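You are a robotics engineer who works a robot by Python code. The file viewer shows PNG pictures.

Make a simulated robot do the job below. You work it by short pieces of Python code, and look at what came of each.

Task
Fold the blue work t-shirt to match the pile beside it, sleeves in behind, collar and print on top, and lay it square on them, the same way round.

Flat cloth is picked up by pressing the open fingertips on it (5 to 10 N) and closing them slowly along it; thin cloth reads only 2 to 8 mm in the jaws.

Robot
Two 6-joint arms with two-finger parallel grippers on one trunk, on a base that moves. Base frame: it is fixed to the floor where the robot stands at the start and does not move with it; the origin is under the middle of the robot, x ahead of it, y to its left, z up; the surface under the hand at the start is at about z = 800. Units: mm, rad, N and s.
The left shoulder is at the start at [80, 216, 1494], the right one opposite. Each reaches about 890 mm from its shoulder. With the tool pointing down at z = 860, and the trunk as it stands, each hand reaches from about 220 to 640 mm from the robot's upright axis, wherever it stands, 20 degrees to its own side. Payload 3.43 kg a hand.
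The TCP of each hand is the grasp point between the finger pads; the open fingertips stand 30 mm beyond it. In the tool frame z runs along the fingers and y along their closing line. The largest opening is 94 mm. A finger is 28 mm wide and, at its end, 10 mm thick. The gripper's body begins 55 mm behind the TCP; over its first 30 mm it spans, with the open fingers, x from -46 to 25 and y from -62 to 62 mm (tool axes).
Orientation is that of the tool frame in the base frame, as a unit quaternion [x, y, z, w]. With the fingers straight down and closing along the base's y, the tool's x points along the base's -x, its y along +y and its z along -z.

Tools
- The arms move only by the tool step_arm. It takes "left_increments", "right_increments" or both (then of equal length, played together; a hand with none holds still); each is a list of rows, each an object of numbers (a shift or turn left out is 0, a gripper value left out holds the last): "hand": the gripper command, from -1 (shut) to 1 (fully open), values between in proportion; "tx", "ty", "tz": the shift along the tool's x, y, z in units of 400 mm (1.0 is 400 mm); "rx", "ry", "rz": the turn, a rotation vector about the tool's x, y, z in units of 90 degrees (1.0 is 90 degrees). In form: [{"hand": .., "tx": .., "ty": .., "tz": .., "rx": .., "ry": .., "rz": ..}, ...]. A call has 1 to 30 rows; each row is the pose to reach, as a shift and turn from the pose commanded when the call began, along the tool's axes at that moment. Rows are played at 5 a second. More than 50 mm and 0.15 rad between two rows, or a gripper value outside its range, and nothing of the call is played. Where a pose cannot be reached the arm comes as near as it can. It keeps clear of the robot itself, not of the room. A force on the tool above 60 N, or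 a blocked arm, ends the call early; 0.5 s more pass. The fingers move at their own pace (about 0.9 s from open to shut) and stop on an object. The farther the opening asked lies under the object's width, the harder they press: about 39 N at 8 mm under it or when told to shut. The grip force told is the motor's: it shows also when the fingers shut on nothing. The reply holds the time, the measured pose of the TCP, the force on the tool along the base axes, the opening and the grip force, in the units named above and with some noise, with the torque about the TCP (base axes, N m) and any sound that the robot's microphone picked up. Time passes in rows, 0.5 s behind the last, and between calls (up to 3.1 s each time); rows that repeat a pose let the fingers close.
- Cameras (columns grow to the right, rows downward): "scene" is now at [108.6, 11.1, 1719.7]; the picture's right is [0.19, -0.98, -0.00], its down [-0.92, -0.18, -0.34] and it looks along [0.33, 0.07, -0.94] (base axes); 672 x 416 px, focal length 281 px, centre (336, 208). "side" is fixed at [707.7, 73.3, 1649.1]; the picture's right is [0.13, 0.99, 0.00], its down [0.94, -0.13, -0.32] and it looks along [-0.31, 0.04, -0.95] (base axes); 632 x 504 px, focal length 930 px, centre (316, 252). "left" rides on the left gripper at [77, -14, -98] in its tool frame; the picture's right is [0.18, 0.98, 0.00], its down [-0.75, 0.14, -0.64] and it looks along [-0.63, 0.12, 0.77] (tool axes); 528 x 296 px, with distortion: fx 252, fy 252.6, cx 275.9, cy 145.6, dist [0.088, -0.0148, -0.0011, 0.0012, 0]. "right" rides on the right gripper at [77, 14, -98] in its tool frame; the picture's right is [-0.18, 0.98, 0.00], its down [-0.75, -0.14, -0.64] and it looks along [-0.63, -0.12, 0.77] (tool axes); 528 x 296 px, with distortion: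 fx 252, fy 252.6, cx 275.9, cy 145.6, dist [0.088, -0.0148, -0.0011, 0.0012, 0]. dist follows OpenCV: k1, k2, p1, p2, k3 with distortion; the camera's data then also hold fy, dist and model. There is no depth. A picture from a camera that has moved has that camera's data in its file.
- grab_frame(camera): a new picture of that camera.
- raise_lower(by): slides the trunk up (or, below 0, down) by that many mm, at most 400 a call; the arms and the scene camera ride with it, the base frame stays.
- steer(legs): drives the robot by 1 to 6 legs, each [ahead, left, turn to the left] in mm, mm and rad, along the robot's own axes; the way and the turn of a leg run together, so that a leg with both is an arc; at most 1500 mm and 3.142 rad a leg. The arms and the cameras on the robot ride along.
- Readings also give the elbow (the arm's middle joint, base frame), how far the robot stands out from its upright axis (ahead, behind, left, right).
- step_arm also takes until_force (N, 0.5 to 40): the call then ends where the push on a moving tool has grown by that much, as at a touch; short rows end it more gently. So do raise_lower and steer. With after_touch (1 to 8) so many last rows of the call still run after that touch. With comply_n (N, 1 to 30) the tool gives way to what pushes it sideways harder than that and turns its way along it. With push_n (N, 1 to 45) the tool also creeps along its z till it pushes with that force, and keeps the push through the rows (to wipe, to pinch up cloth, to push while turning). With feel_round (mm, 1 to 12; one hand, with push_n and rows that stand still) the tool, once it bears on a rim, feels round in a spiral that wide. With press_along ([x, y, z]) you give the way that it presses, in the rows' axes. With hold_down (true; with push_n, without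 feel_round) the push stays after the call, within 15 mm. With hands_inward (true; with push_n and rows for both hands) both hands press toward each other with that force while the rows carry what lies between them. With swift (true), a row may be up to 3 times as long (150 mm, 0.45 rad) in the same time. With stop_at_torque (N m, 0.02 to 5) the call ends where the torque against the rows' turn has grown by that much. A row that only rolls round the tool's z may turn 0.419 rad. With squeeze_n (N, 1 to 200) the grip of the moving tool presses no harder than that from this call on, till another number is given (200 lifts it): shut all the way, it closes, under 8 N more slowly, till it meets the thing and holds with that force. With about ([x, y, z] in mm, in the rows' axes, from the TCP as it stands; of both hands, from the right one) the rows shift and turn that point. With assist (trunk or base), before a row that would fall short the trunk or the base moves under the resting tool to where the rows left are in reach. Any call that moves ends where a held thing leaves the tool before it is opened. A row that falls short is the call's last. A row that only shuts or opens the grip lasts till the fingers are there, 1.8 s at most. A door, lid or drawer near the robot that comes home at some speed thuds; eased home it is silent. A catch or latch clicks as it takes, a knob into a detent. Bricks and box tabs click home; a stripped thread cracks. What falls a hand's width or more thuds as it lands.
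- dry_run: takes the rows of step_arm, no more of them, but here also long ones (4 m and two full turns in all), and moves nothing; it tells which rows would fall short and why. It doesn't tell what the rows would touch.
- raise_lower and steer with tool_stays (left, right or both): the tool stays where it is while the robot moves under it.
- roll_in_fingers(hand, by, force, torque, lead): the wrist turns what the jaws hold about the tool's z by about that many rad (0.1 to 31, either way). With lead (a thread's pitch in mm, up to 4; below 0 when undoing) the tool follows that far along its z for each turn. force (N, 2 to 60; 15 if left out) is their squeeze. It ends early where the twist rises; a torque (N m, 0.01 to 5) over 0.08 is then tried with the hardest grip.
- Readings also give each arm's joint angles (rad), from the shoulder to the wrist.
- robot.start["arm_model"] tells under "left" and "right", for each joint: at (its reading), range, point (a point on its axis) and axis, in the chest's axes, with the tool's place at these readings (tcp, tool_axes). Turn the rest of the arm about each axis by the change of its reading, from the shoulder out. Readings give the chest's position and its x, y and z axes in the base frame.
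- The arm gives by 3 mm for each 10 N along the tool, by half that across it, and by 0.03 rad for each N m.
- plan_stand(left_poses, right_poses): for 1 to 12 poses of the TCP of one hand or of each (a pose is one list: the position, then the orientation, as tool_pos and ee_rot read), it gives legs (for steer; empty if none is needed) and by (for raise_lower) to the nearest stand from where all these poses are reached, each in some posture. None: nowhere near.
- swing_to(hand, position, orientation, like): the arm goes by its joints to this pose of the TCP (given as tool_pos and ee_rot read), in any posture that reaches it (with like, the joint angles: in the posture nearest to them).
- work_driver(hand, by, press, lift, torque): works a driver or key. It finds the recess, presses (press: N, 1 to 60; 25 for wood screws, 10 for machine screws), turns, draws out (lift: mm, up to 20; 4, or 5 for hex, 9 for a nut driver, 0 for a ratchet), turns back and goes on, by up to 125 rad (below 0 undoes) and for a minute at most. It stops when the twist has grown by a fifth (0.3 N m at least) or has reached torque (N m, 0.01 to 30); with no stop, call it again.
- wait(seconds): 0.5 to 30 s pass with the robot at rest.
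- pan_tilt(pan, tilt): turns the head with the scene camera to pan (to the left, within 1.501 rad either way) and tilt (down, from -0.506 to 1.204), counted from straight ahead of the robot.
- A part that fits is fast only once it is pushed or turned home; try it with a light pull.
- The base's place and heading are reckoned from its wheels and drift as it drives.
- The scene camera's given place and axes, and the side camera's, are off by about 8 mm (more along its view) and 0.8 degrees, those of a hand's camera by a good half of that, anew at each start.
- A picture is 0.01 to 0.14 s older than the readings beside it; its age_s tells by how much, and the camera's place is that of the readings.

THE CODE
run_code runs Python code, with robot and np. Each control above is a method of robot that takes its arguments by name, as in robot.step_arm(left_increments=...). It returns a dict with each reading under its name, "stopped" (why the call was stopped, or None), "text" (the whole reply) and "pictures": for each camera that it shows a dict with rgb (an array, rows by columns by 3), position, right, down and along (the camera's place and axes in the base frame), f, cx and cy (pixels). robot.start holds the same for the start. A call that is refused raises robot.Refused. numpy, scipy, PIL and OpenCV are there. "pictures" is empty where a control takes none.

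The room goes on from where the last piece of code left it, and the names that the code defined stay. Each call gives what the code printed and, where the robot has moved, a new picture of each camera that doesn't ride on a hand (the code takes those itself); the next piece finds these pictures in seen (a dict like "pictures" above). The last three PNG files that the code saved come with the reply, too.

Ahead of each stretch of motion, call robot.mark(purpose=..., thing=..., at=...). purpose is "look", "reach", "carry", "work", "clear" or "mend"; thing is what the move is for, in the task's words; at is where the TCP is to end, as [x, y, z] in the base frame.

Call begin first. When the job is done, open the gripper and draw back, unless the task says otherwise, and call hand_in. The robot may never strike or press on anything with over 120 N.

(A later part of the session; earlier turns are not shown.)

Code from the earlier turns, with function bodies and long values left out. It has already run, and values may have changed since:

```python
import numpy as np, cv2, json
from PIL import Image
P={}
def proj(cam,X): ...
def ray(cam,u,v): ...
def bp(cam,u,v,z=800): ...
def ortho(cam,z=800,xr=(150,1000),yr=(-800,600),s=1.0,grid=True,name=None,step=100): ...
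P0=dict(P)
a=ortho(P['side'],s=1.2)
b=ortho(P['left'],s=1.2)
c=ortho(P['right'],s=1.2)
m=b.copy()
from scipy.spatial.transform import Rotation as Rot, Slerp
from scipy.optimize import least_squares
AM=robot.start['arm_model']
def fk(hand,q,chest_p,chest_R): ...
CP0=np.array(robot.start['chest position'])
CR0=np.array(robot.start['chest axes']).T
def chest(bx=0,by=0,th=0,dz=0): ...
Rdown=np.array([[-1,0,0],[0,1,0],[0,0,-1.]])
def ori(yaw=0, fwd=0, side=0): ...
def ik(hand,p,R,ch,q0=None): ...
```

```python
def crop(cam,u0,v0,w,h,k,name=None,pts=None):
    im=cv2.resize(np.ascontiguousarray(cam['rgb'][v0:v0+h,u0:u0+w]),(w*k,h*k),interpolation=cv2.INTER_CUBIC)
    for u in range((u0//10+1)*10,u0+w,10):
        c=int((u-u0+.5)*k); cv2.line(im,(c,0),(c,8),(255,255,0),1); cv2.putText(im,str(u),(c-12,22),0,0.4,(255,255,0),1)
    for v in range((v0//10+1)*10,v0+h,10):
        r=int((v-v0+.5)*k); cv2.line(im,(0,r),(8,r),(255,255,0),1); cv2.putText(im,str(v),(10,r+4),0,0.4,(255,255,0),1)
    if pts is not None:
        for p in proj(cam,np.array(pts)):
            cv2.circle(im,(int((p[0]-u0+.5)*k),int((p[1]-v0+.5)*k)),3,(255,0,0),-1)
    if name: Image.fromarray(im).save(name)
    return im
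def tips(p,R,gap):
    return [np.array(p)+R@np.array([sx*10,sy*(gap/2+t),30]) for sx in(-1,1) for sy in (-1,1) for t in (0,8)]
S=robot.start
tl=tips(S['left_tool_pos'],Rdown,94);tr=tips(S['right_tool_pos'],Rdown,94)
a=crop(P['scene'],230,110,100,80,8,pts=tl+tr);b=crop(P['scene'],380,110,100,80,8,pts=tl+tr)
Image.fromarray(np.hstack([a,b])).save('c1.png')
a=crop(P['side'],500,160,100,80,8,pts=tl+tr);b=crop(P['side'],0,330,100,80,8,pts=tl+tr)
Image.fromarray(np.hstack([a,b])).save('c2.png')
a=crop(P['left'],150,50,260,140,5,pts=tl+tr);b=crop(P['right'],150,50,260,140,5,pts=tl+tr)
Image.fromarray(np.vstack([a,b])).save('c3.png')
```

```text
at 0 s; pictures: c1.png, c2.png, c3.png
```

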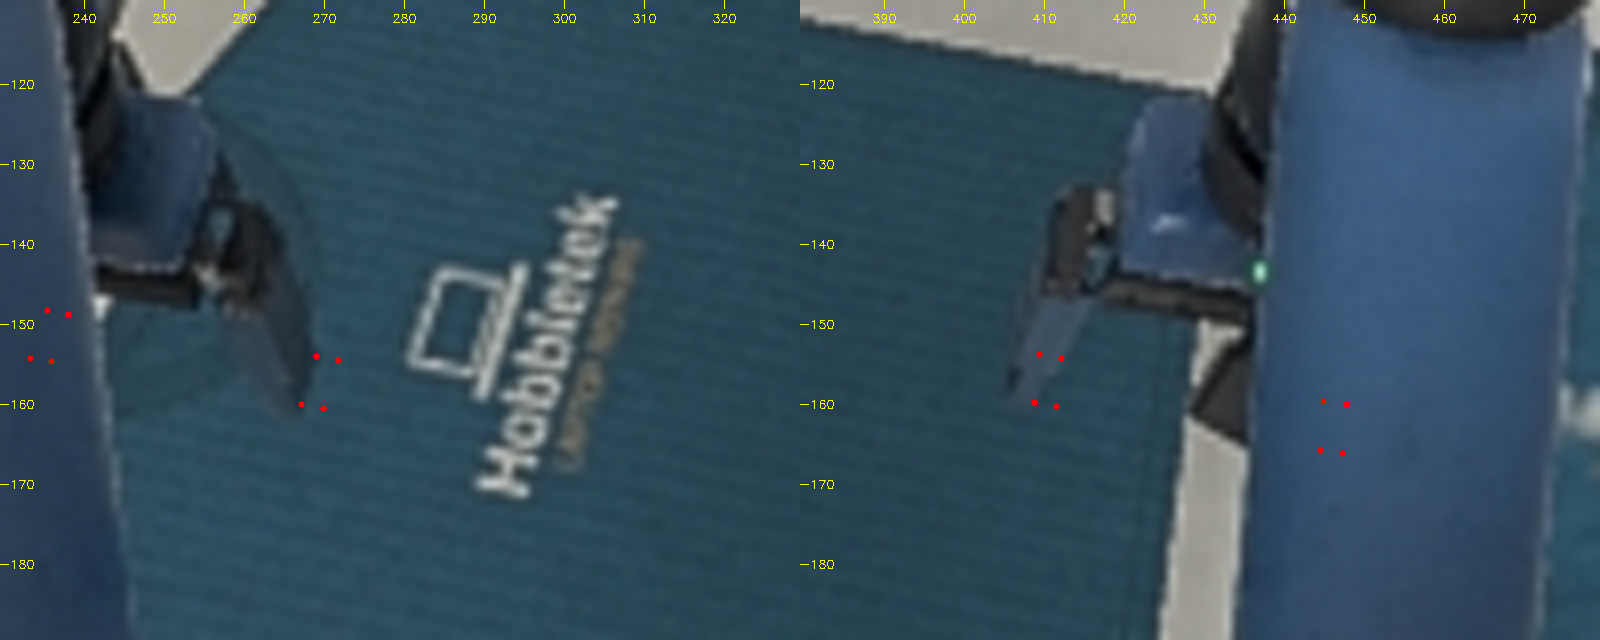

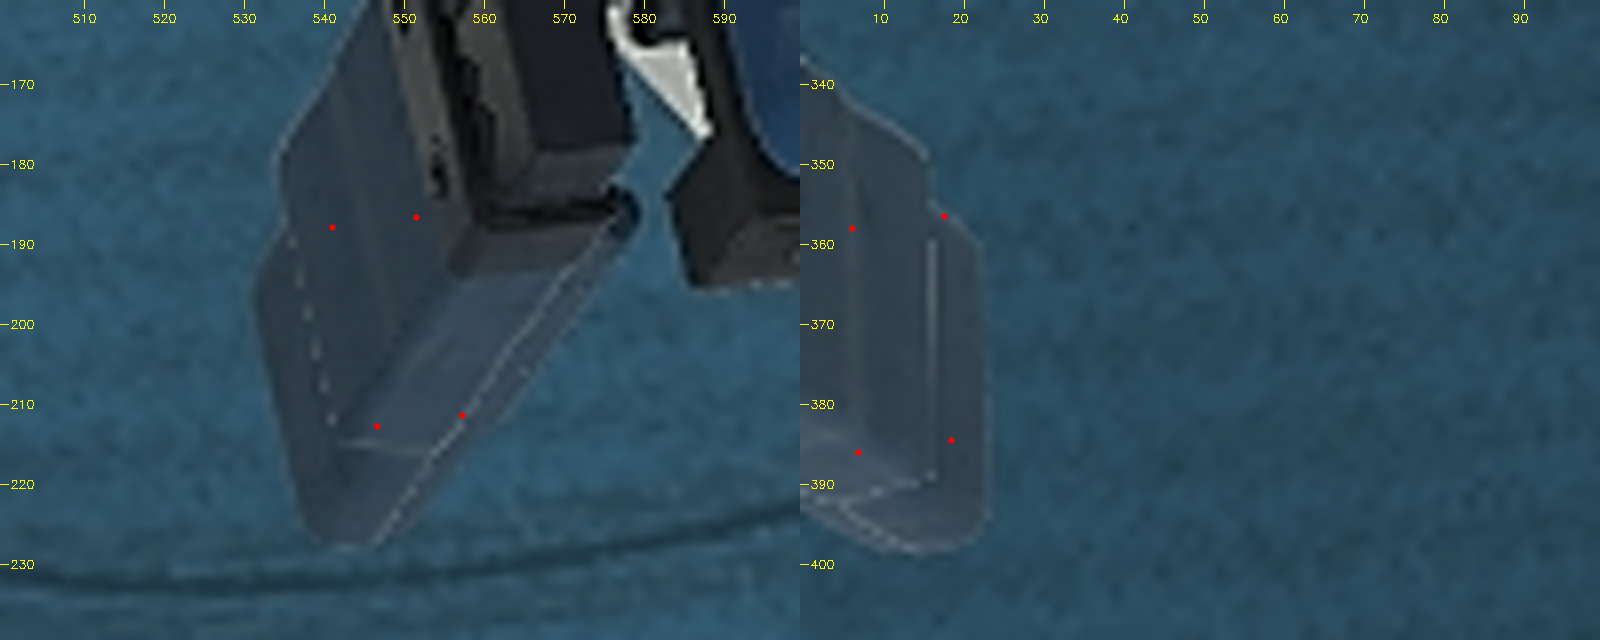

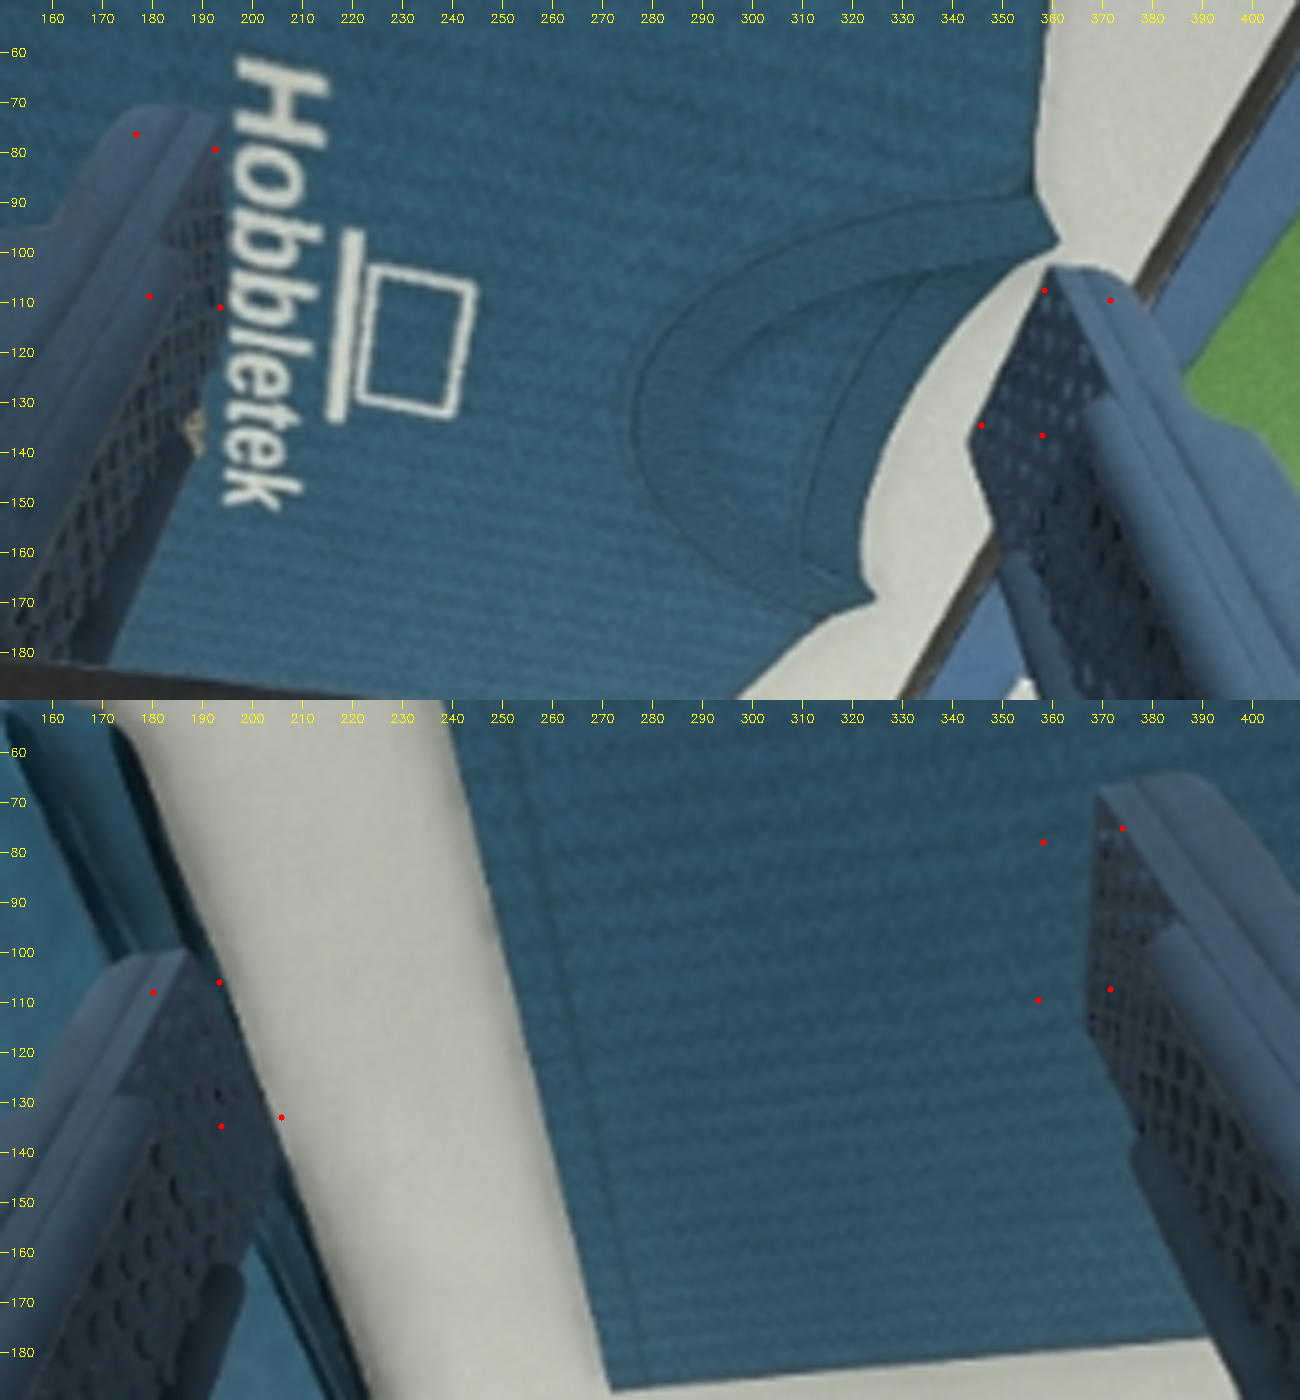

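```python
crop(P['scene'],225,60,215,195,7,name='c1.png')
crop(P['right'],0,0,300,230,5,name='c2.png')
crop(P['side'],350,60,282,440,3,name='c3.png')
```

```text
at 0 s; pictures: c1.png, c2.png, c3.png
```

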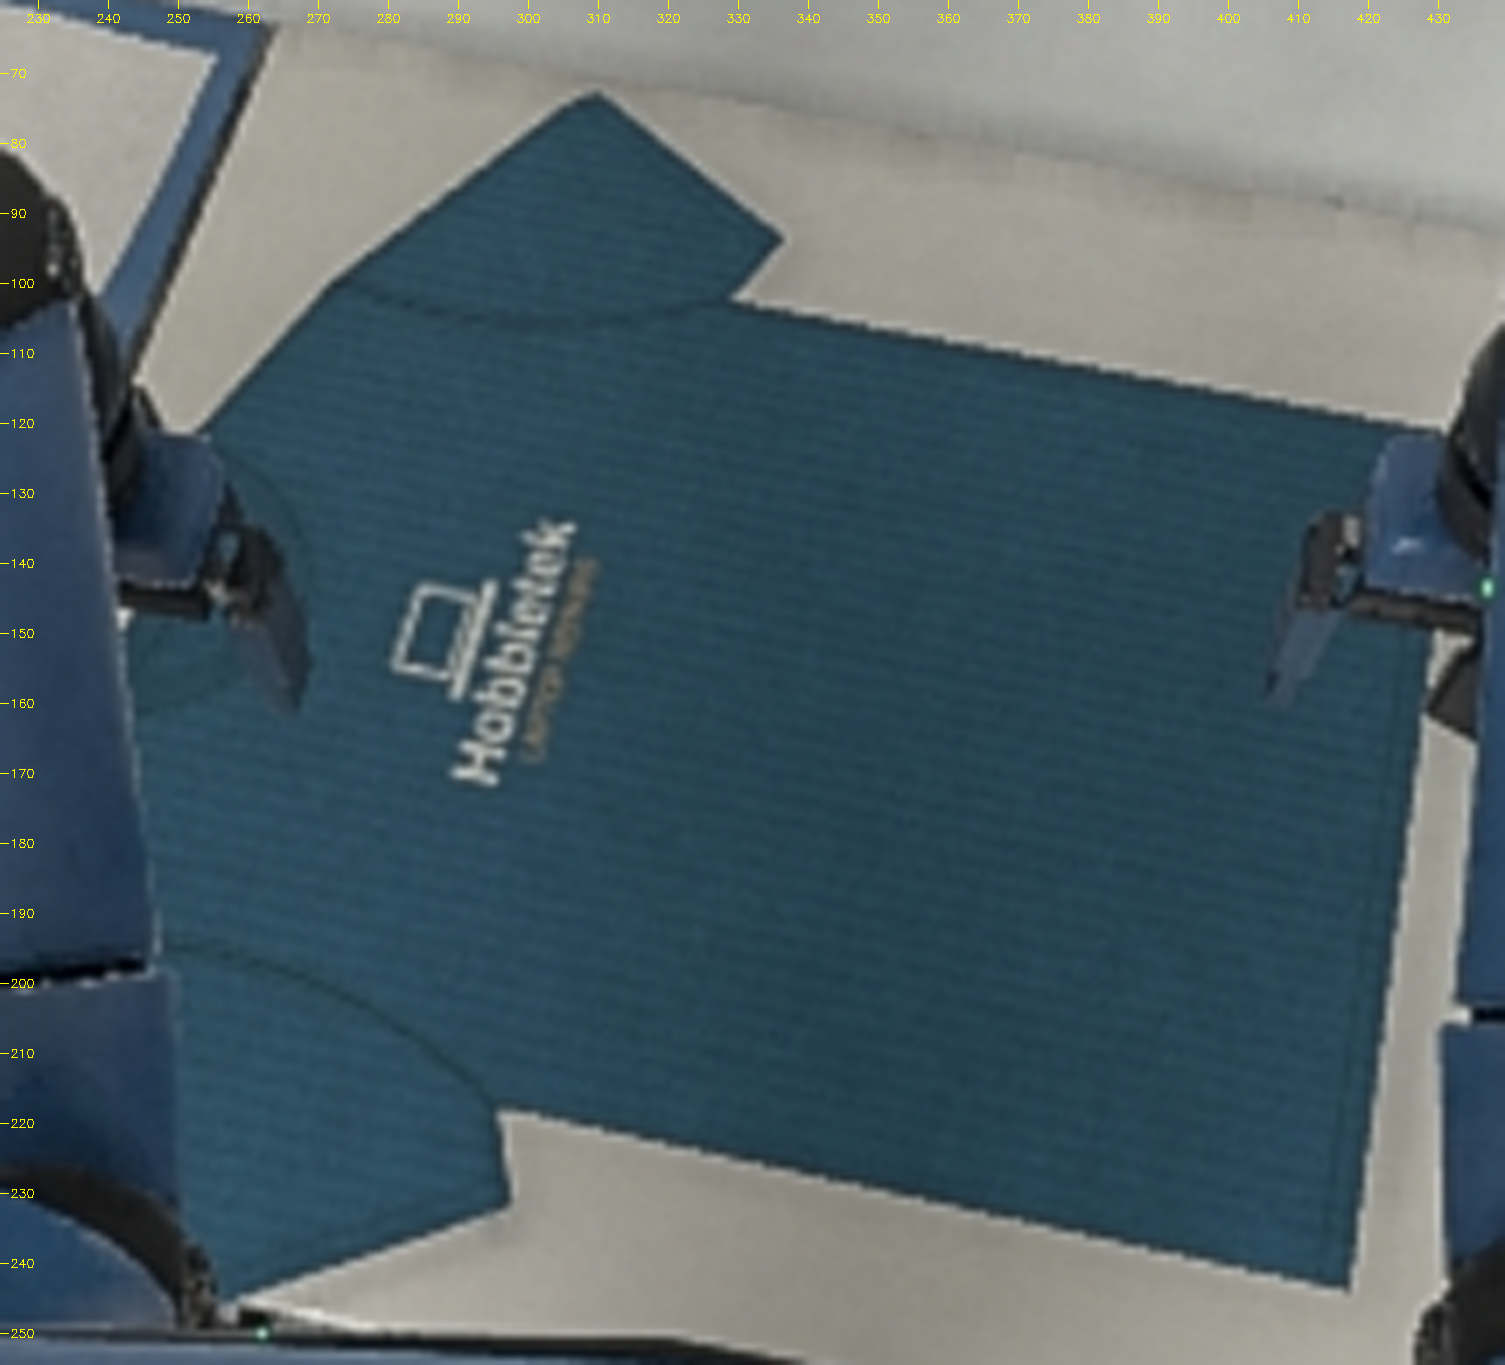

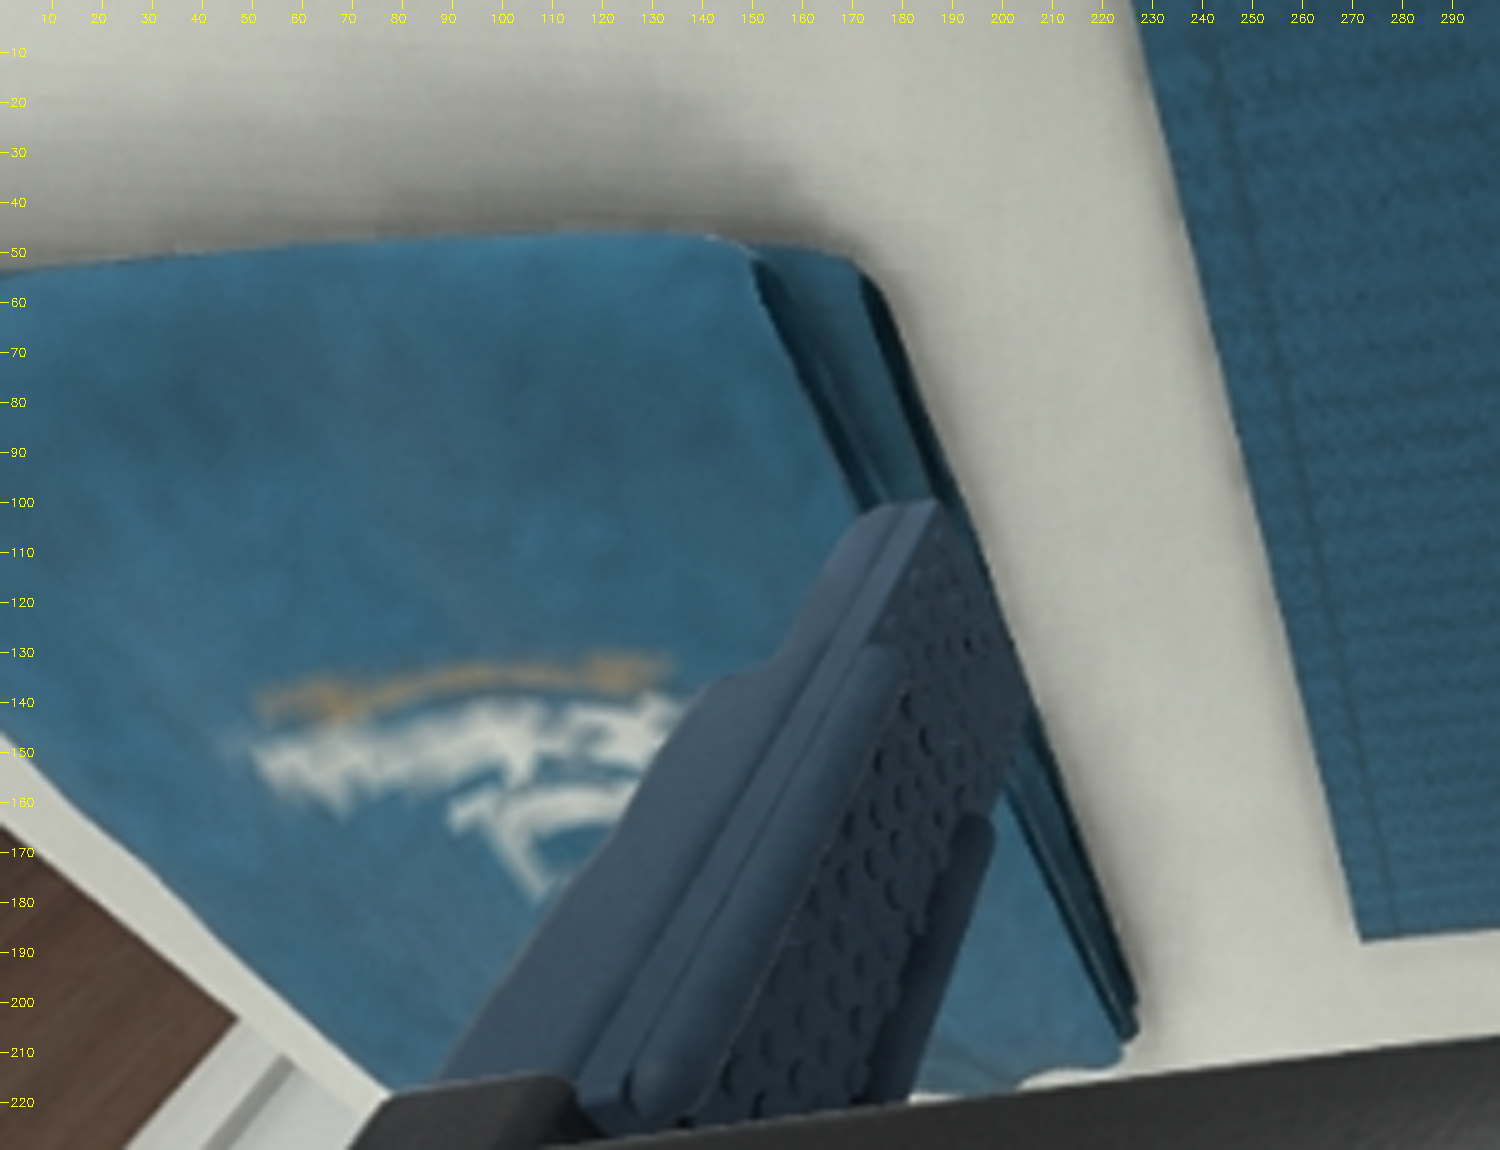

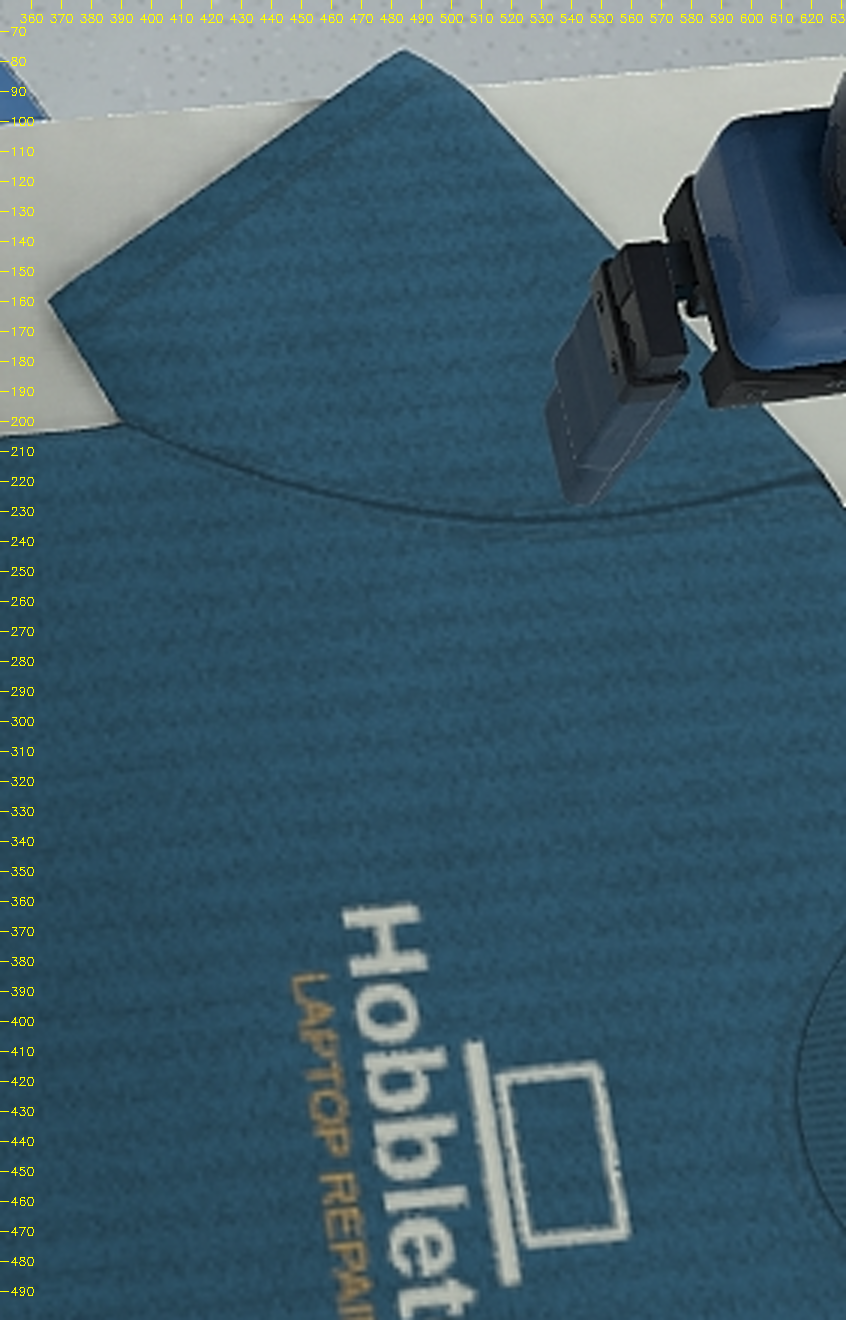

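```python
CAL={c:np.zeros(6) for c in ['scene','side','left','right']}
def fix(cam,d):
    c=dict(cam); M=np.array([cam['right'],cam['down'],cam['along']]).T
    c['position']=cam['position']+M@d[:3]
    M2=M@Rot.from_rotvec(d[3:]).as_matrix()
    c['right'],c['down'],c['along']=M2.T
    return c
obs={ 'p1':{'left':(245,106),'side':(549,413.2),'scene':(280.2,155.5)},
 'p2':{'left':(240.5,133.5),'side':(560,472.7),'scene':(284.8,142.4)},
 'p3':{'left':(197,60.7),'side':(463.5,362.7),'scene':(295.6,171.9)},
 'p3b':{'left':(215.3,65),'side':(488.7,360.8),'scene':(289,170.5)},
 'p4':{'side':(389,200.7),'scene':(295.5,218.1)},
 'p5':{'side':(365.7,160),'scene':(297.6,231.7)},
 'p6':{'left':(276.3,133),'side':(615,424)},
 'hemfar':{'right':(271.8,187.8)},
}
known=[('left',np.array(S['left_tool_pos'])+Rdown@np.array(t),uv,2.0) for t,uv in [((14,-47,30),(194,73)),((14,47,30),(360,102.5)),((-14,47,30),(343.5,138))]]
known+=[('right',np.array(S['right_tool_pos'])+Rdown@np.array(t),uv,2.5) for t,uv in [((14,-47,30),(187,99.5)),((14,47,30),(369,67)),((-14,47,30),(367,115))]]
known+=[('scene',np.array(S['left_tool_pos'])+Rdown@np.array((12,-52,29)),(266.3,161),0.8),('scene',np.array(S['right_tool_pos'])+Rdown@np.array((12,52,29)),(407.6,160.3),0.8)]
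known+=[('side',np.array(S['left_tool_pos'])+Rdown@np.array((-13,-52,29)),(543,226.5),2.5),('side',np.array(S['right_tool_pos'])+Rdown@np.array((-13,52,29)),(16,397),2.5)]
lines=[([('scene',(417.3,243.8)),('scene',(427.7,162))],[('right',(271.8,187.8)),('right',(225.5,0))]),
       ([('scene',(328.7,102.4)),('scene',(429,120.9))],[('right',(271.8,187.8)),('right',(392,177))]),
       ([('scene',(295.5,218.1)),('scene',(417.3,243.8))],[('side',(389,200.7)),('side',(0,234.5))])]
cams=['scene','side','left','right']
def res(x):
    C={c:fix(P0[c],x[6*i:6*i+6]) for i,c in enumerate(cams)}; z=x[24]; r=[]
    for k,o in obs.items():
        if len(o)<2: continue
        pts=np.array([bp(C[c],*uv,z)[:2] for c,uv in o.items()])
        r+=list(((pts-pts.mean(0))/1.2).ravel())
    for c,X,uv,sg in known: r+=list((proj(C[c],X)-uv)/sg)
    for A,B in lines:
        a,b=[bp(C[c],*uv,z)[:2] for c,uv in A]; n=np.array([b[1]-a[1],a[0]-b[0]]);n/=np.linalg.norm(n)
        r+=[n@(bp(C[c],*uv,z)[:2]-a)/1.5 for c,uv in B]
    for i,c in enumerate(cams):
        k=1 if i<2 else 0.6
        r+=list(x[6*i:6*i+3]/(k*np.array([5,5,10])))+list(x[6*i+3:6*i+6]/(k*0.009))
    r.append((z-802)/5)
    return np.array(r)
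s=least_squares(res,np.r_[np.zeros(24),802],x_scale=np.r_[np.tile([5,5,5,.01,.01,.01],4),5])
print(s.cost,s.x[24]); print(s.fun)
for i,c in enumerate(cams): CAL[c]=s.x[6*i:6*i+6]; print(c,CAL[c][:3],np.degrees(CAL[c][3:]))
C={c:fix(P0[c],CAL[c]) for c in cams}; ZT=s.x[24]
for n,c,uv in [('hem near','scene',(417.3,243.8)),('hem far','right',(271.8,187.8)),('pit near','side',(389,200.7)),('pit far','scene',(328.7,102.4)),('sl near tip','side',(484.5,76)),('sl far tip','scene',(309.8,72.6)),('sh near','side',(622,216)),('sh far','scene',(272,100)),('collar near','left',(361.5,98)),('collar far','left',(325,169.3)),('neck near','left',(356.5,87)),('neck far','left',(313,174)),('sh line','left',(359,50))]:
    print(n,bp(C[c],*uv,ZT))
def tri(obs):
    A=np.zeros((3,3));b=np.zeros(3)
    for cam,uv in obs:
        d=ray(cam,*uv);d/=np.linalg.norm(d);M=np.eye(3)-np.outer(d,d);A+=M;b+=M@cam['position']
    X=np.linalg.solve(A,b);return X,[proj(cam,X)-uv for cam,uv in obs]
print(tri([(C['scene'],(440+610/9-.5,100+556/9-.5)),(C['right'],(89.5,164))]))
print(tri([(C['scene'],(440+670/9-.5,100+678/9-.5)),(C['right'],(50.5,141))]))
a=ortho(C['scene'],z=840,xr=(480,950),yr=(-660,-260),s=2,step=50);b=ortho(C['right'],z=840,xr=(480,950),yr=(-660,-260),s=2,step=50)
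Image.fromarray(np.hstack([a,b])).save('c1.png')
```

```text
80.18767721616466 805.8499474898161
[-1.61 -0.19  2.46 -0.31 -0.84  0.5  -3.53  0.64  1.86 -0.18  1.67 -0.46 -0.41  0.34  1.11  0.31 -0.7  -0.65 -0.77 -0.1   1.4   0.12 -0.63 -0.03  0.62 -0.75
 -0.62  0.75 -0.13 -0.05  0.13  0.05  6.95 -0.87 -6.95  0.87 -0.22 -0.44  0.3   0.25 -0.4   1.32  0.36 -0.29 -0.37 -0.1  -0.66 -0.19 -0.98  1.02 -0.05 -0.3
 -0.12 -0.57  0.06  0.88 -0.27  0.71  0.18  0.17 -1.04  1.21  0.17 -0.27  0.51  0.06  0.71  1.19 -0.3  -0.13 -1.37  1.13  0.71  0.75 -0.09  0.32 -0.17  1.33
  0.57 -1.82 -0.57 -0.43  1.5  -0.62 -0.05  0.62  0.77]
scene [ 0.85 -1.36  5.11] [0.03 0.37 0.61]
side [ -1.52  -0.65 -13.7 ] [0.58 0.37 0.39]
left [-0.27  0.95 -1.04] [ 0.41  0.18 -0.56]
right [-1.7  -1.29  9.  ] [-0.19 -0.01  0.19]
hem near [ 357.52 -216.76  805.85]
hem far [ 848.89 -236.73  805.85]
pit near [374.58 195.78 805.85]
pit far [867.48 176.24 805.85]
sl near tip [249.83 317.93 805.85]
sl far tip [1003.24  281.93  805.85]
sh near [422.78 421.5  805.85]
sh far [838.95 401.18 805.85]
collar near [552.82 470.74 805.85]
collar far [701.21 465.31 805.85]
neck near [538.03 456.89 805.85]
neck far [717.31 447.5  805.85]
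sh line [490.21 439.58 805.85]
(array([ 709.36, -503.54,  827.67]), [array([ 0.03, -0.23]), array([-0.22, -0.43])])
(array([ 657.4 , -524.43,  828.91]), [array([ 0.04, -0.11]), array([-0.07, -0.22])])
at 0 s; pictures: c1.png
```

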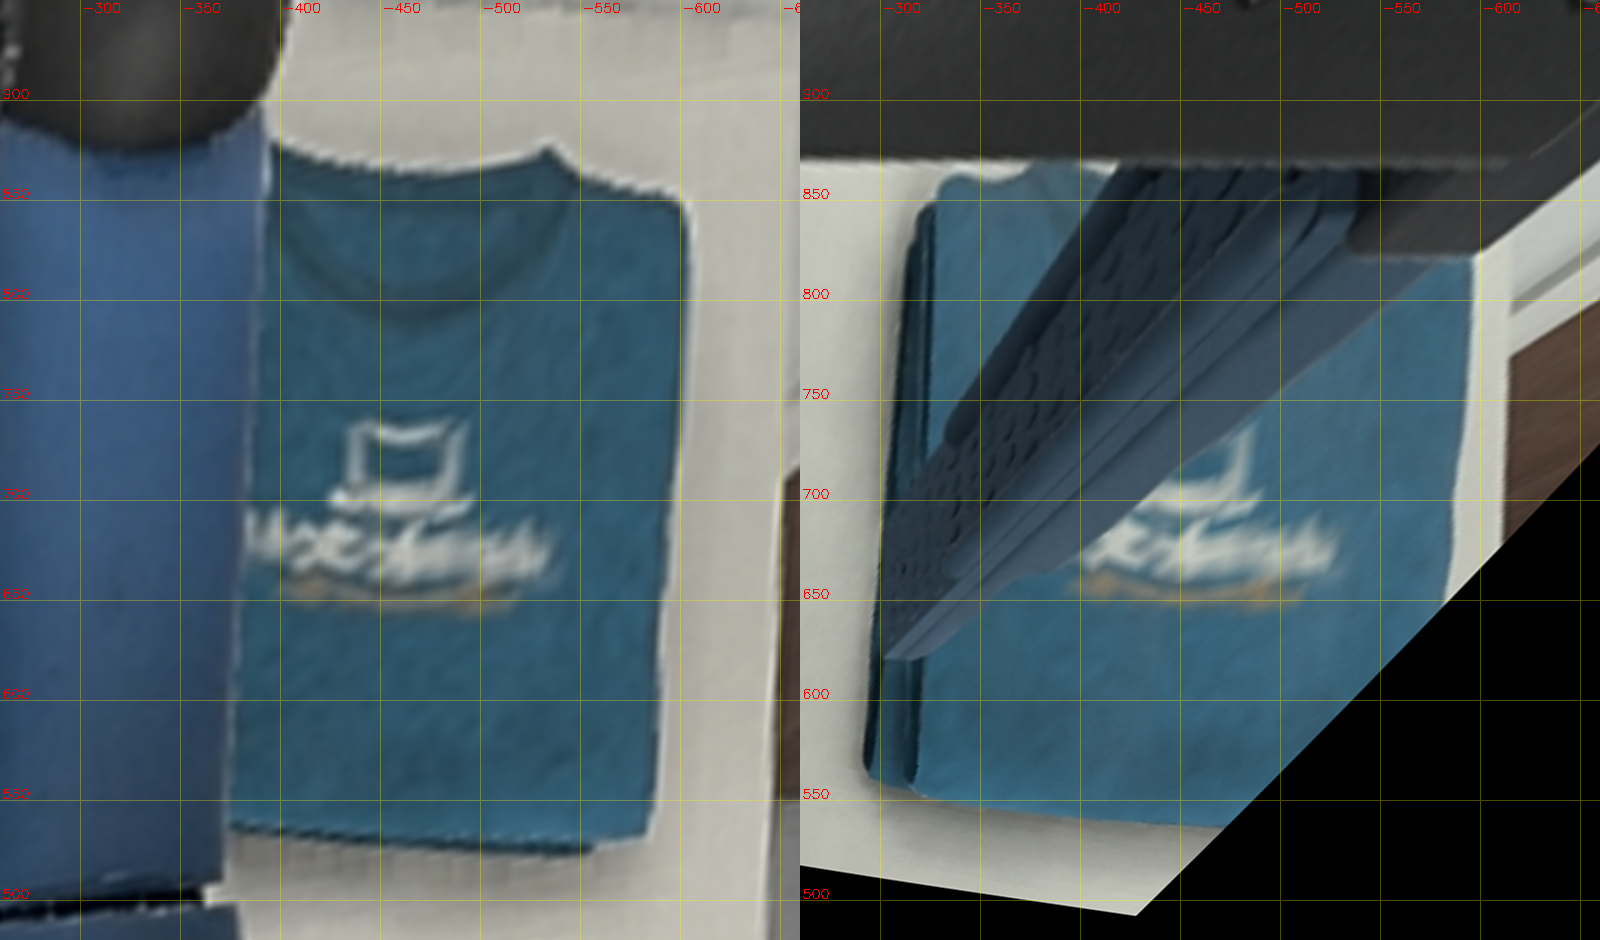

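```python
obs.pop('p6')
s=least_squares(res,np.r_[np.zeros(24),802],x_scale=np.r_[np.tile([5,5,5,.01,.01,.01],4),5])
print(s.cost,s.x[24])
for i,c in enumerate(cams): CAL[c]=s.x[6*i:6*i+6]
C={c:fix(P0[c],CAL[c]) for c in cams}; ZT=s.x[24]
for n,c,uv in [('hem near','scene',(417.3,243.8)),('hem far','right',(271.8,187.8)),('pit near','side',(389,200.7)),('pit far','scene',(328.7,102.4)),('sh near','side',(622,216)),('sh far','scene',(272,100)),('collar near','left',(361.5,98)),('collar far','left',(325,169.3)),('sh line','left',(359,50))]:
    print(n,bp(C[c],*uv,ZT))
H=['left','right']
CMD={h:(np.array(S[h+'_tool_pos'],float),Rot.from_quat(S[h+'_ee_rot']).as_matrix()) for h in H}
GAP={h:94. for h in H}
LAST=S
def rows_from(base,poses):
    p0,R0=base; out=[]
    for p,R,g in poses:
        t=R0.T@(np.array(p)-p0)/400; r=Rot.from_matrix(R0.T@R).as_rotvec()/(np.pi/2)
        d=dict(tx=t[0],ty=t[1],tz=t[2],rx=r[0],ry=r[1],rz=r[2])
        if g is not None: d['hand']=np.clip(g/47-1,-1,1)
        out.append({k:float(v) for k,v in d.items()})
    return out
def check(base,poses):
    p,R=base; a=b=0
    for q,Q,g in poses:
        a=max(a,np.linalg.norm(q-p)); b=max(b,Rot.from_matrix(R.T@Q).magnitude()); p,R=q,Q
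    return round(a,1),round(b,3)
def sync(h,r=None):
    r=r or LAST; CMD[h]=(np.array(r[h+'_tool_pos'],float),Rot.from_quat(r[h+'_ee_rot']).as_matrix())
def show(r):
    print('stopped:',r['stopped'],'t',r.get('t'),'trunk',r.get('trunk travel left (down, up)'),'base',r.get('robot x, y, heading'))
    for h in H:
        Rm=Rot.from_quat(r[h+'_ee_rot']).as_matrix()
        print(h,r[h+'_tool_pos'],'cmd',CMD[h][0],'dang',round(Rot.from_matrix(Rm.T@CMD[h][1]).magnitude(),3),'F',r[h+'_force'],'gap',r[h+'_finger_gap'],r[h+'_gripper_force'],'elbow',r[h+'_elbow'])
def go(L=None,R=None,**kw):
    global LAST
    a={}
    for h,T in zip(H,(L,R)):
        if T is not None: a[h+'_increments']=rows_from(CMD[h],T)
    r=robot.step_arm(**a,**kw); LAST=r
    for h,T in zip(H,(L,R)):
        if T is not None: CMD[h]=(np.array(T[-1][0],float),T[-1][1])
    show(r)
    known_keys=('t:','left_','right_','trunk','robot x','stands','chest','head')
    print('\n'.join(l for l in r['text'].split('\n') if not l.startswith(known_keys)))
    return r
def dry(L=None,R=None):
    a={}
    for h,T in zip(H,(L,R)):
        if T is not None: a[h+'_increments']=rows_from(CMD[h],T)
    print(robot.dry_run(**a)['text'])
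def snap(*cs):
    return {c:fix(robot.grab_frame(camera=c)['pictures'][c],CAL[c]) for c in cs}
def ease(n,k=0.25):
    # trapezoid speed profile, n samples ending at 1
    t=np.linspace(0,1,401); v=np.minimum(1,np.minimum(t,1-t)/k+0.12); s=np.cumsum(v);s=(s-s[0])/(s[-1]-s[0])
    return np.interp(np.arange(1,n+1)/n,t,s)
def slerp(A,B,s): return A@Rot.from_rotvec(s*Rot.from_matrix(A.T@B).as_rotvec()).as_matrix()
def lin(base,p,R,n,g0=None,g1=None,k=0.25):
    return [(base[0]+s*(np.array(p)-base[0]),slerp(base[1],R,s),None if g1 is None else g0+s*(g1-g0)) for s in ease(n,k)]
A0=-2.4
GL=np.array([489.,416,0]);GR=np.array([463.,-200,0])
RL=ori(-90+A0);RR=ori(90+A0)
Z=np.array([0,0,1.])
def tilt(R,deg,A=A0):
    ax=Rot.from_euler('z',A,degrees=True).apply([0,1,0]); return Rot.from_rotvec(-np.radians(deg)*ax).as_matrix()@R
def tcp(tip,R): return np.array(tip)-30*R[:,2]
ex=Rot.from_euler('z',A0,degrees=True).apply([1,0,0]);ey=Rot.from_euler('z',A0,degrees=True).apply([0,1,0])
key=[(0,15,0),(0,0,0),(60,80,5),(150,170,15),(235,240,28),(150,190,28),(60,120,30),(0,40,35),(-140,20,35)]
L=[(tcp(GL+ex*d+Z*(803+h),tilt(RL,t)),tilt(RL,t),None) for d,h,t in key]
R=[(tcp(GR+ex*d+Z*(803+h),tilt(RR,t)),tilt(RR,t),None) for d,h,t in key]
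dry(L,R)
for h,T in zip(H,(L,R)):
    q=None
    for p,Q,_ in T:
        q,e,pts=ik(h,p-np.array([13,0,-4]),Q,chest(),q); print(h,p,q,round(e,1),pts[3])
```

```text
10.848483975720576 802.151177515921
hem near [ 359.16 -219.3   802.15]
hem far [ 853.07 -237.79  802.15]
pit near [373.91 194.81 802.15]
pit far [869.87 177.37 802.15]
sh near [420.4  421.04 802.15]
sh far [840.1  403.05 802.15]
collar near [557.67 474.72 802.15]
collar far [709.58 468.04 802.15]
sh line [493.36 443.33 802.15]
left hand would fall short: row 9 (row 9: the arm would meet the robot's body; short by 22.0 mm and 0.0 rad; the last pose is in reach with the trunk moved by -300.0 mm; with assist the robot looks for a place from which the rows are in reach)
left [489. 416. 848.] [ 0.47  0.3   0.    1.06  0.   -1.36 -2.08] 0.0 [ 205.49  279.45 1159.03]
left [489. 416. 833.] [ 0.47  0.32  0.    0.98  0.   -1.3  -2.08] 0.0 [ 211.41  282.44 1161.94]
left [546.33 413.6  912.89] [ 0.43  0.37  0.    1.17  0.04 -1.46 -2.04] 0.0 [ 227.81  283.32 1169.2 ]
left [ 631.11  410.04 1001.98] [ 0.38  0.5   0.    1.22  0.11 -1.48 -1.99] 0.0 [ 268.88  292.34 1193.71]
left [ 709.72  406.75 1069.49] [ 0.36  0.62  0.    1.18  0.19 -1.34 -1.97] 0.0 [ 302.87  299.27 1220.29]
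left [ 624.8   410.31 1019.49] [ 0.43  0.36  0.    1.44  0.22 -1.36 -2.04] 0.0 [ 226.5   282.7  1168.47]
left [533.96 414.12 948.98] [ 0.54  0.11  0.    1.55  0.3  -1.23 -2.19] 0.0 [ 144.07  254.58 1138.05]
left [471.81 416.72 867.57] [ 0.66 -0.02  0.    1.42  0.47 -0.96 -2.46] 0.0 [ 100.21  232.6  1130.9 ]
left [331.93 422.58 847.57] [ 1.04 -0.25  0.    1.57  0.61 -1.09 -2.88] 0.0 [  51.2   169.34 1133.65]
right [ 463. -200.  848.] [-0.04  0.07  0.    1.37  0.   -1.44 -1.49] 0.0 [ 140.38 -213.45 1135.19]
right [ 463. -200.  833.] [-0.04  0.08  0.    1.31  0.   -1.39 -1.49] 0.0 [ 144.8  -213.26 1135.99]
right [ 520.33 -202.4   912.89] [-0.04  0.16  0.    1.47 -0.01 -1.54 -1.49] 0.0 [ 170.73 -212.89 1141.84]
right [ 605.11 -205.96 1001.98] [-0.03  0.31  0.    1.52 -0.02 -1.56 -1.5 ] 0.0 [ 222.65 -212.26 1159.83]
right [ 683.72 -209.25 1069.49] [-0.02  0.43  0.    1.49 -0.03 -1.43 -1.51] 0.0 [ 263.64 -212.07 1180.77]
right [ 598.8  -205.69 1019.49] [-0.04  0.17  0.    1.71 -0.04 -1.39 -1.5 ] 0.0 [ 176.12 -212.7  1143.31]
right [ 507.96 -201.88  948.98] [-0.06 -0.11  0.    1.8  -0.05 -1.17 -1.46] 0.0 [  73.49 -216.42 1129.79]
right [ 445.81 -199.28  867.57] [-0.09 -0.28  0.    1.67 -0.11 -0.78 -1.38] 0.0 [  11.85 -222.22 1135.83]
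right [ 305.93 -193.42  847.57] [-0.28 -0.61  0.    1.79 -0.32 -0.61 -1.04] 0.0 [ -92.76 -264.55 1175.81]
at 0 s; pictures: scene, side
```

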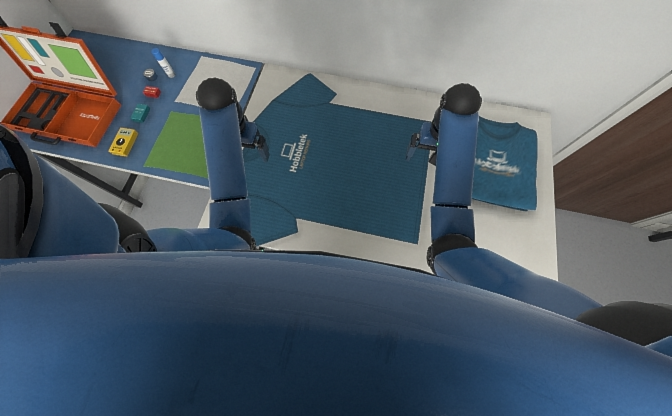

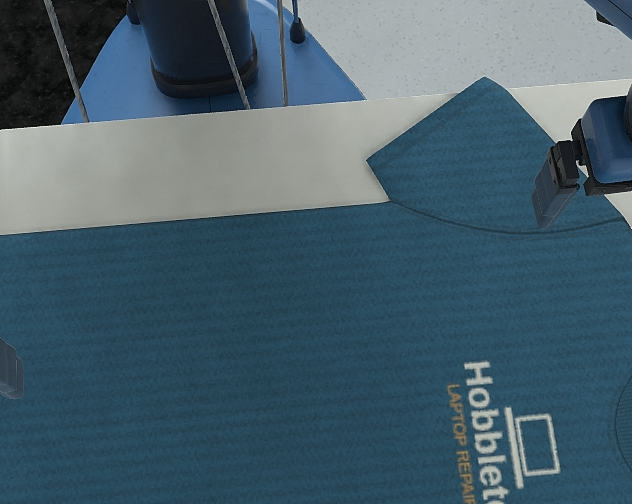

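```python
A0=-2.25
RL=ori(-90+A0);RR=ori(90+A0)
ex=Rot.from_euler('z',A0,degrees=True).apply([1,0,0]);ey=Rot.from_euler('z',A0,degrees=True).apply([0,1,0])
GL=np.array([491.5,419,0]);GR=np.array([467.,-201,0])
for D,t in [(100,35),(110,30),(120,25),(120,30),(130,20),(130,25),(130,30)]:
    key=[(0,0,0),(0,40,t),(-D,15,t),(-D-25,60,t)]
    L=[(tcp(GL+ex*d+Z*(803+h),tilt(RL,t)),tilt(RL,t),None) for d,h,t in key]
    R=[(tcp(GR+ex*d+Z*(803+h),tilt(RR,t)),tilt(RR,t),None) for d,h,t in key]
    print(D,t,end=' ');dry(L,R)
B=np.array([13,0,-4])
for D,dz in [(100,-130),(120,-110),(120,-90),(120,-130)]:
    print('far',D,dz)
    for h,G,Q in zip(H,(GL,GR),(RL,RR)):
        q=None;o=[]
        for d,hh,t in [(0,0,0),(-60,80,15),(-150,170,30),(-235,240,40),(-150,190,30),(-60,120,20),(0,30,0),(25,15,0)]:
            q,e,pts=ik(h,tcp(G+ex*(280-D+d)+Z*(803+hh),tilt(Q,t))-B,tilt(Q,t),chest(dz=dz),q); o.append((round(e),int(pts[3][0]),int(pts[3][1]),int(pts[3][2]),round(q[5],2)))
        print(h,o)
```

```text
100 35 left hand would fall short: row 4 (row 4: the arm would meet the robot's body; short by 23.0 mm and 0.0 rad; the last pose is in reach with the trunk moved by -200.0 mm; with assist the robot looks for a place from which the rows are in reach)
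110 30 left hand would fall short: row 4 (row 4: the arm would meet the robot's body; short by 20.0 mm and 0.0 rad; the last pose is in reach with the trunk moved by -200.0 mm; with assist the robot looks for a place from which the rows are in reach)
120 25 left hand would fall short: row 4 (row 4: the arm would meet the robot's body; short by 15.0 mm and 0.0 rad; the last pose is in reach with the trunk moved by -150.0 mm; with assist the robot looks for a place from which the rows are in reach)
120 30 left hand would fall short: row 4 (row 4: the arm would meet the robot's body; short by 31.0 mm and 0.0 rad; the last pose is in reach with the trunk moved by -200.0 mm; with assist the robot looks for a place from which the rows are in reach)
130 20 left hand would fall short: row 4 (row 4: the arm would meet the robot's body; short by 6.0 mm and 0.0 rad; the last pose is in reach with the trunk moved by -150.0 mm; with assist the robot looks for a place from which the rows are in reach)
130 25 left hand would fall short: row 4 (row 4: the arm would meet the robot's body; short by 28.0 mm and 0.0 rad; the last pose is in reach with the trunk moved by -200.0 mm; with assist the robot looks for a place from which the rows are in reach)
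130 30 left hand would fall short: row 4 (row 4: the arm would meet the robot's body; short by 42.0 mm and 0.0 rad; the last pose is in reach with the trunk moved by -200.0 mm; with assist the robot looks for a place from which the rows are in reach)
far 100 -130
left [(6, 382, 318, 1193, np.float64(-1.18)), (0, 250, 290, 1052, np.float64(-1.64)), (0, 163, 271, 1014, np.float64(-1.79)), (0, 117, 258, 1004, np.float64(-1.91)), (0, 172, 277, 1017, np.float64(-1.84)), (0, 242, 290, 1047, np.float64(-1.69)), (0, 370, 314, 1171, np.float64(-1.37)), (17, 388, 315, 1203, np.float64(-1.17))]
right [(0, 317, -212, 1090, np.float64(-1.54)), (0, 206, -212, 1023, np.float64(-1.71)), (0, 102, -214, 1000, np.float64(-1.76)), (46, 57, -219, 1000, np.float64(-1.79)), (0, 116, -213, 1001, np.float64(-1.84)), (0, 200, -212, 1021, np.float64(-1.75)), (0, 314, -212, 1087, np.float64(-1.64)), (0, 344, -212, 1116, np.float64(-1.5))]
far 120 -110
left [(1, 375, 319, 1202, np.float64(-1.16)), (0, 231, 285, 1061, np.float64(-1.62)), (0, 141, 260, 1028, np.float64(-1.75)), (0, 97, 239, 1021, np.float64(-1.87)), (0, 150, 266, 1030, np.float64(-1.81)), (0, 222, 284, 1056, np.float64(-1.66)), (0, 348, 310, 1159, np.float64(-1.41)), (11, 382, 317, 1211, np.float64(-1.16))]
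right [(0, 298, -212, 1094, np.float64(-1.52)), (0, 183, -212, 1035, np.float64(-1.67)), (0, 71, -216, 1019, np.float64(-1.69)), (48, 1, -234, 1028, np.float64(-1.61)), (0, 83, -215, 1019, np.float64(-1.77)), (0, 175, -212, 1033, np.float64(-1.71)), (0, 294, -212, 1091, np.float64(-1.63)), (0, 324, -212, 1116, np.float64(-1.5))]
far 120 -90
left [(9, 370, 318, 1213, np.float64(-1.11)), (0, 228, 284, 1079, np.float64(-1.56)), (0, 134, 255, 1046, np.float64(-1.69)), (0, 88, 227, 1040, np.float64(-1.8)), (0, 141, 260, 1048, np.float64(-1.75)), (0, 217, 282, 1074, np.float64(-1.61)), (0, 361, 315, 1198, np.float64(-1.28)), (18, 377, 315, 1222, np.float64(-1.11))]
right [(0, 303, -212, 1118, np.float64(-1.45)), (0, 179, -212, 1054, np.float64(-1.61)), (0, 60, -217, 1040, np.float64(-1.62)), (34, -28, -238, 1056, np.float64(-1.49)), (0, 71, -216, 1039, np.float64(-1.69)), (0, 169, -212, 1051, np.float64(-1.65)), (0, 296, -212, 1113, np.float64(-1.56)), (0, 330, -212, 1141, np.float64(-1.42))]
far 120 -130
left [(0, 353, 312, 1146, np.float64(-1.35)), (0, 234, 287, 1043, np.float64(-1.68)), (0, 150, 266, 1010, np.float64(-1.81)), (0, 108, 251, 1002, np.float64(-1.93)), (0, 159, 273, 1013, np.float64(-1.87)), (0, 227, 287, 1039, np.float64(-1.72)), (0, 342, 308, 1131, np.float64(-1.5)), (4, 386, 318, 1201, np.float64(-1.21))]
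right [(0, 295, -212, 1072, np.float64(-1.59)), (0, 188, -212, 1017, np.float64(-1.73)), (0, 83, -215, 999, np.float64(-1.77)), (60, 43, -224, 1001, np.float64(-1.78)), (0, 98, -214, 1000, np.float64(-1.84)), (0, 182, -212, 1015, np.float64(-1.77)), (0, 294, -212, 1071, np.float64(-1.69)), (0, 321, -212, 1093, np.float64(-1.57))]
at 0 s; pictures: scene, side
```

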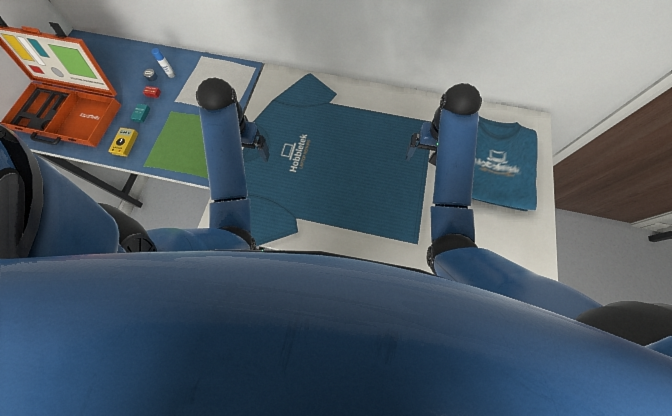

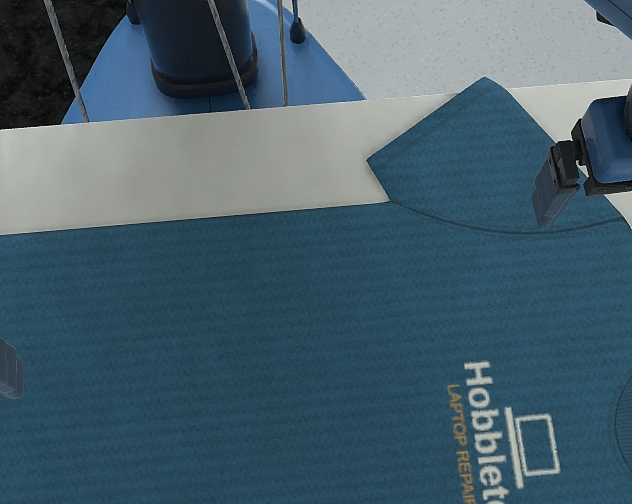

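```python
for by in [0,50,100]:
  for D in [100,120,140]:
    out=[]
    for dz in range(-170,-40,20):
        ch=chest(2,by,0,dz)
        e0=max(ik(h,tcp(G+ex*(280-D+10)+Z*803,Q)-B,Q,ch)[1] for h,G,Q in zip(H,(GL,GR),(RL,RR)))
        if e0>1: continue
        ok=[t for t in range(25,60,5) if max(ik(h,tcp(G+ex*(280-D-215)+Z*(803+220),tilt(Q,t))-B,tilt(Q,t),ch)[1] for h,G,Q in zip(H,(GL,GR),(RL,RR)))<1]
        out.append((dz,ok))
    print(by,D,out)
```

```text
0 100 [(-170, [])]
0 120 [(-170, []), (-150, []), (-130, [])]
0 140 [(-170, []), (-150, []), (-130, []), (-110, [])]
50 100 [(-170, []), (-150, [])]
50 120 [(-170, []), (-150, []), (-130, []), (-110, [])]
50 140 [(-170, []), (-150, []), (-130, []), (-110, []), (-90, []), (-70, [25, 30, 45, 50, 55])]
100 100 [(-170, []), (-150, []), (-130, [30])]
100 120 [(-170, []), (-150, []), (-130, []), (-110, []), (-90, [25, 30, 35, 40, 45, 50, 55])]
100 140 [(-170, []), (-150, []), (-130, []), (-110, []), (-90, [25, 55]), (-70, [25, 30, 35, 40, 45, 50, 55])]
at 0 s; pictures: none, as the robot has not moved
```

```python
robot.mark(purpose='reach',thing='blue work t-shirt, near side at shoulder and hem',at=[491.5,419,833])
r=robot.raise_lower(by=-135); LAST=r
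for h in H: sync(h)
show(r)
L=lin(CMD['left'],GL+Z*846,RL,15,94,56);R=lin(CMD['right'],GR+Z*846,RR,15,94,56)
print(check(CMD['left'],L),check(CMD['right'],R))
dry(L,R)
key=[(0,0,0),(60,80,5),(150,170,15),(235,240,28),(150,190,28),(60,120,30),(0,40,30),(-120,15,30),(-135,60,25)]
dry([(tcp(GL+ex*d+Z*(803+h),tilt(RL,t)),tilt(RL,t),None) for d,h,t in key],[(tcp(GR+ex*d+Z*(803+h),tilt(RR,t)),tilt(RR,t),None) for d,h,t in key])
```

```text
stopped: None t 2.2 trunk [-690.0, 150.0] base [2.2, 0.5, 0.001]
left [476.0, 329.8, 901.8] cmd [476.  329.8 901.8] dang 0.0 F [-0.1, -0.9, 3.5] gap 94.1 0.1 elbow [173.0, 243.0, 1008.0]
right [553.0, -171.9, 902.9] cmd [ 553.  -171.9  902.9] dang 0.0 F [3.1, 0.3, -2.2] gap 94.1 0.0 elbow [233.0, -201.0, 1029.0]
(np.float64(8.8), 0.133) (np.float64(8.9), 0.127)
every row is in reach
left hand would fall short: row 8 (row 8: the arm would meet the robot's body; short by 9.0 mm and 0.0 rad; another posture of the arm reaches the last pose; with assist the robot looks for a place from which the rows are in reach)
at 2 s; pictures: scene, side
```

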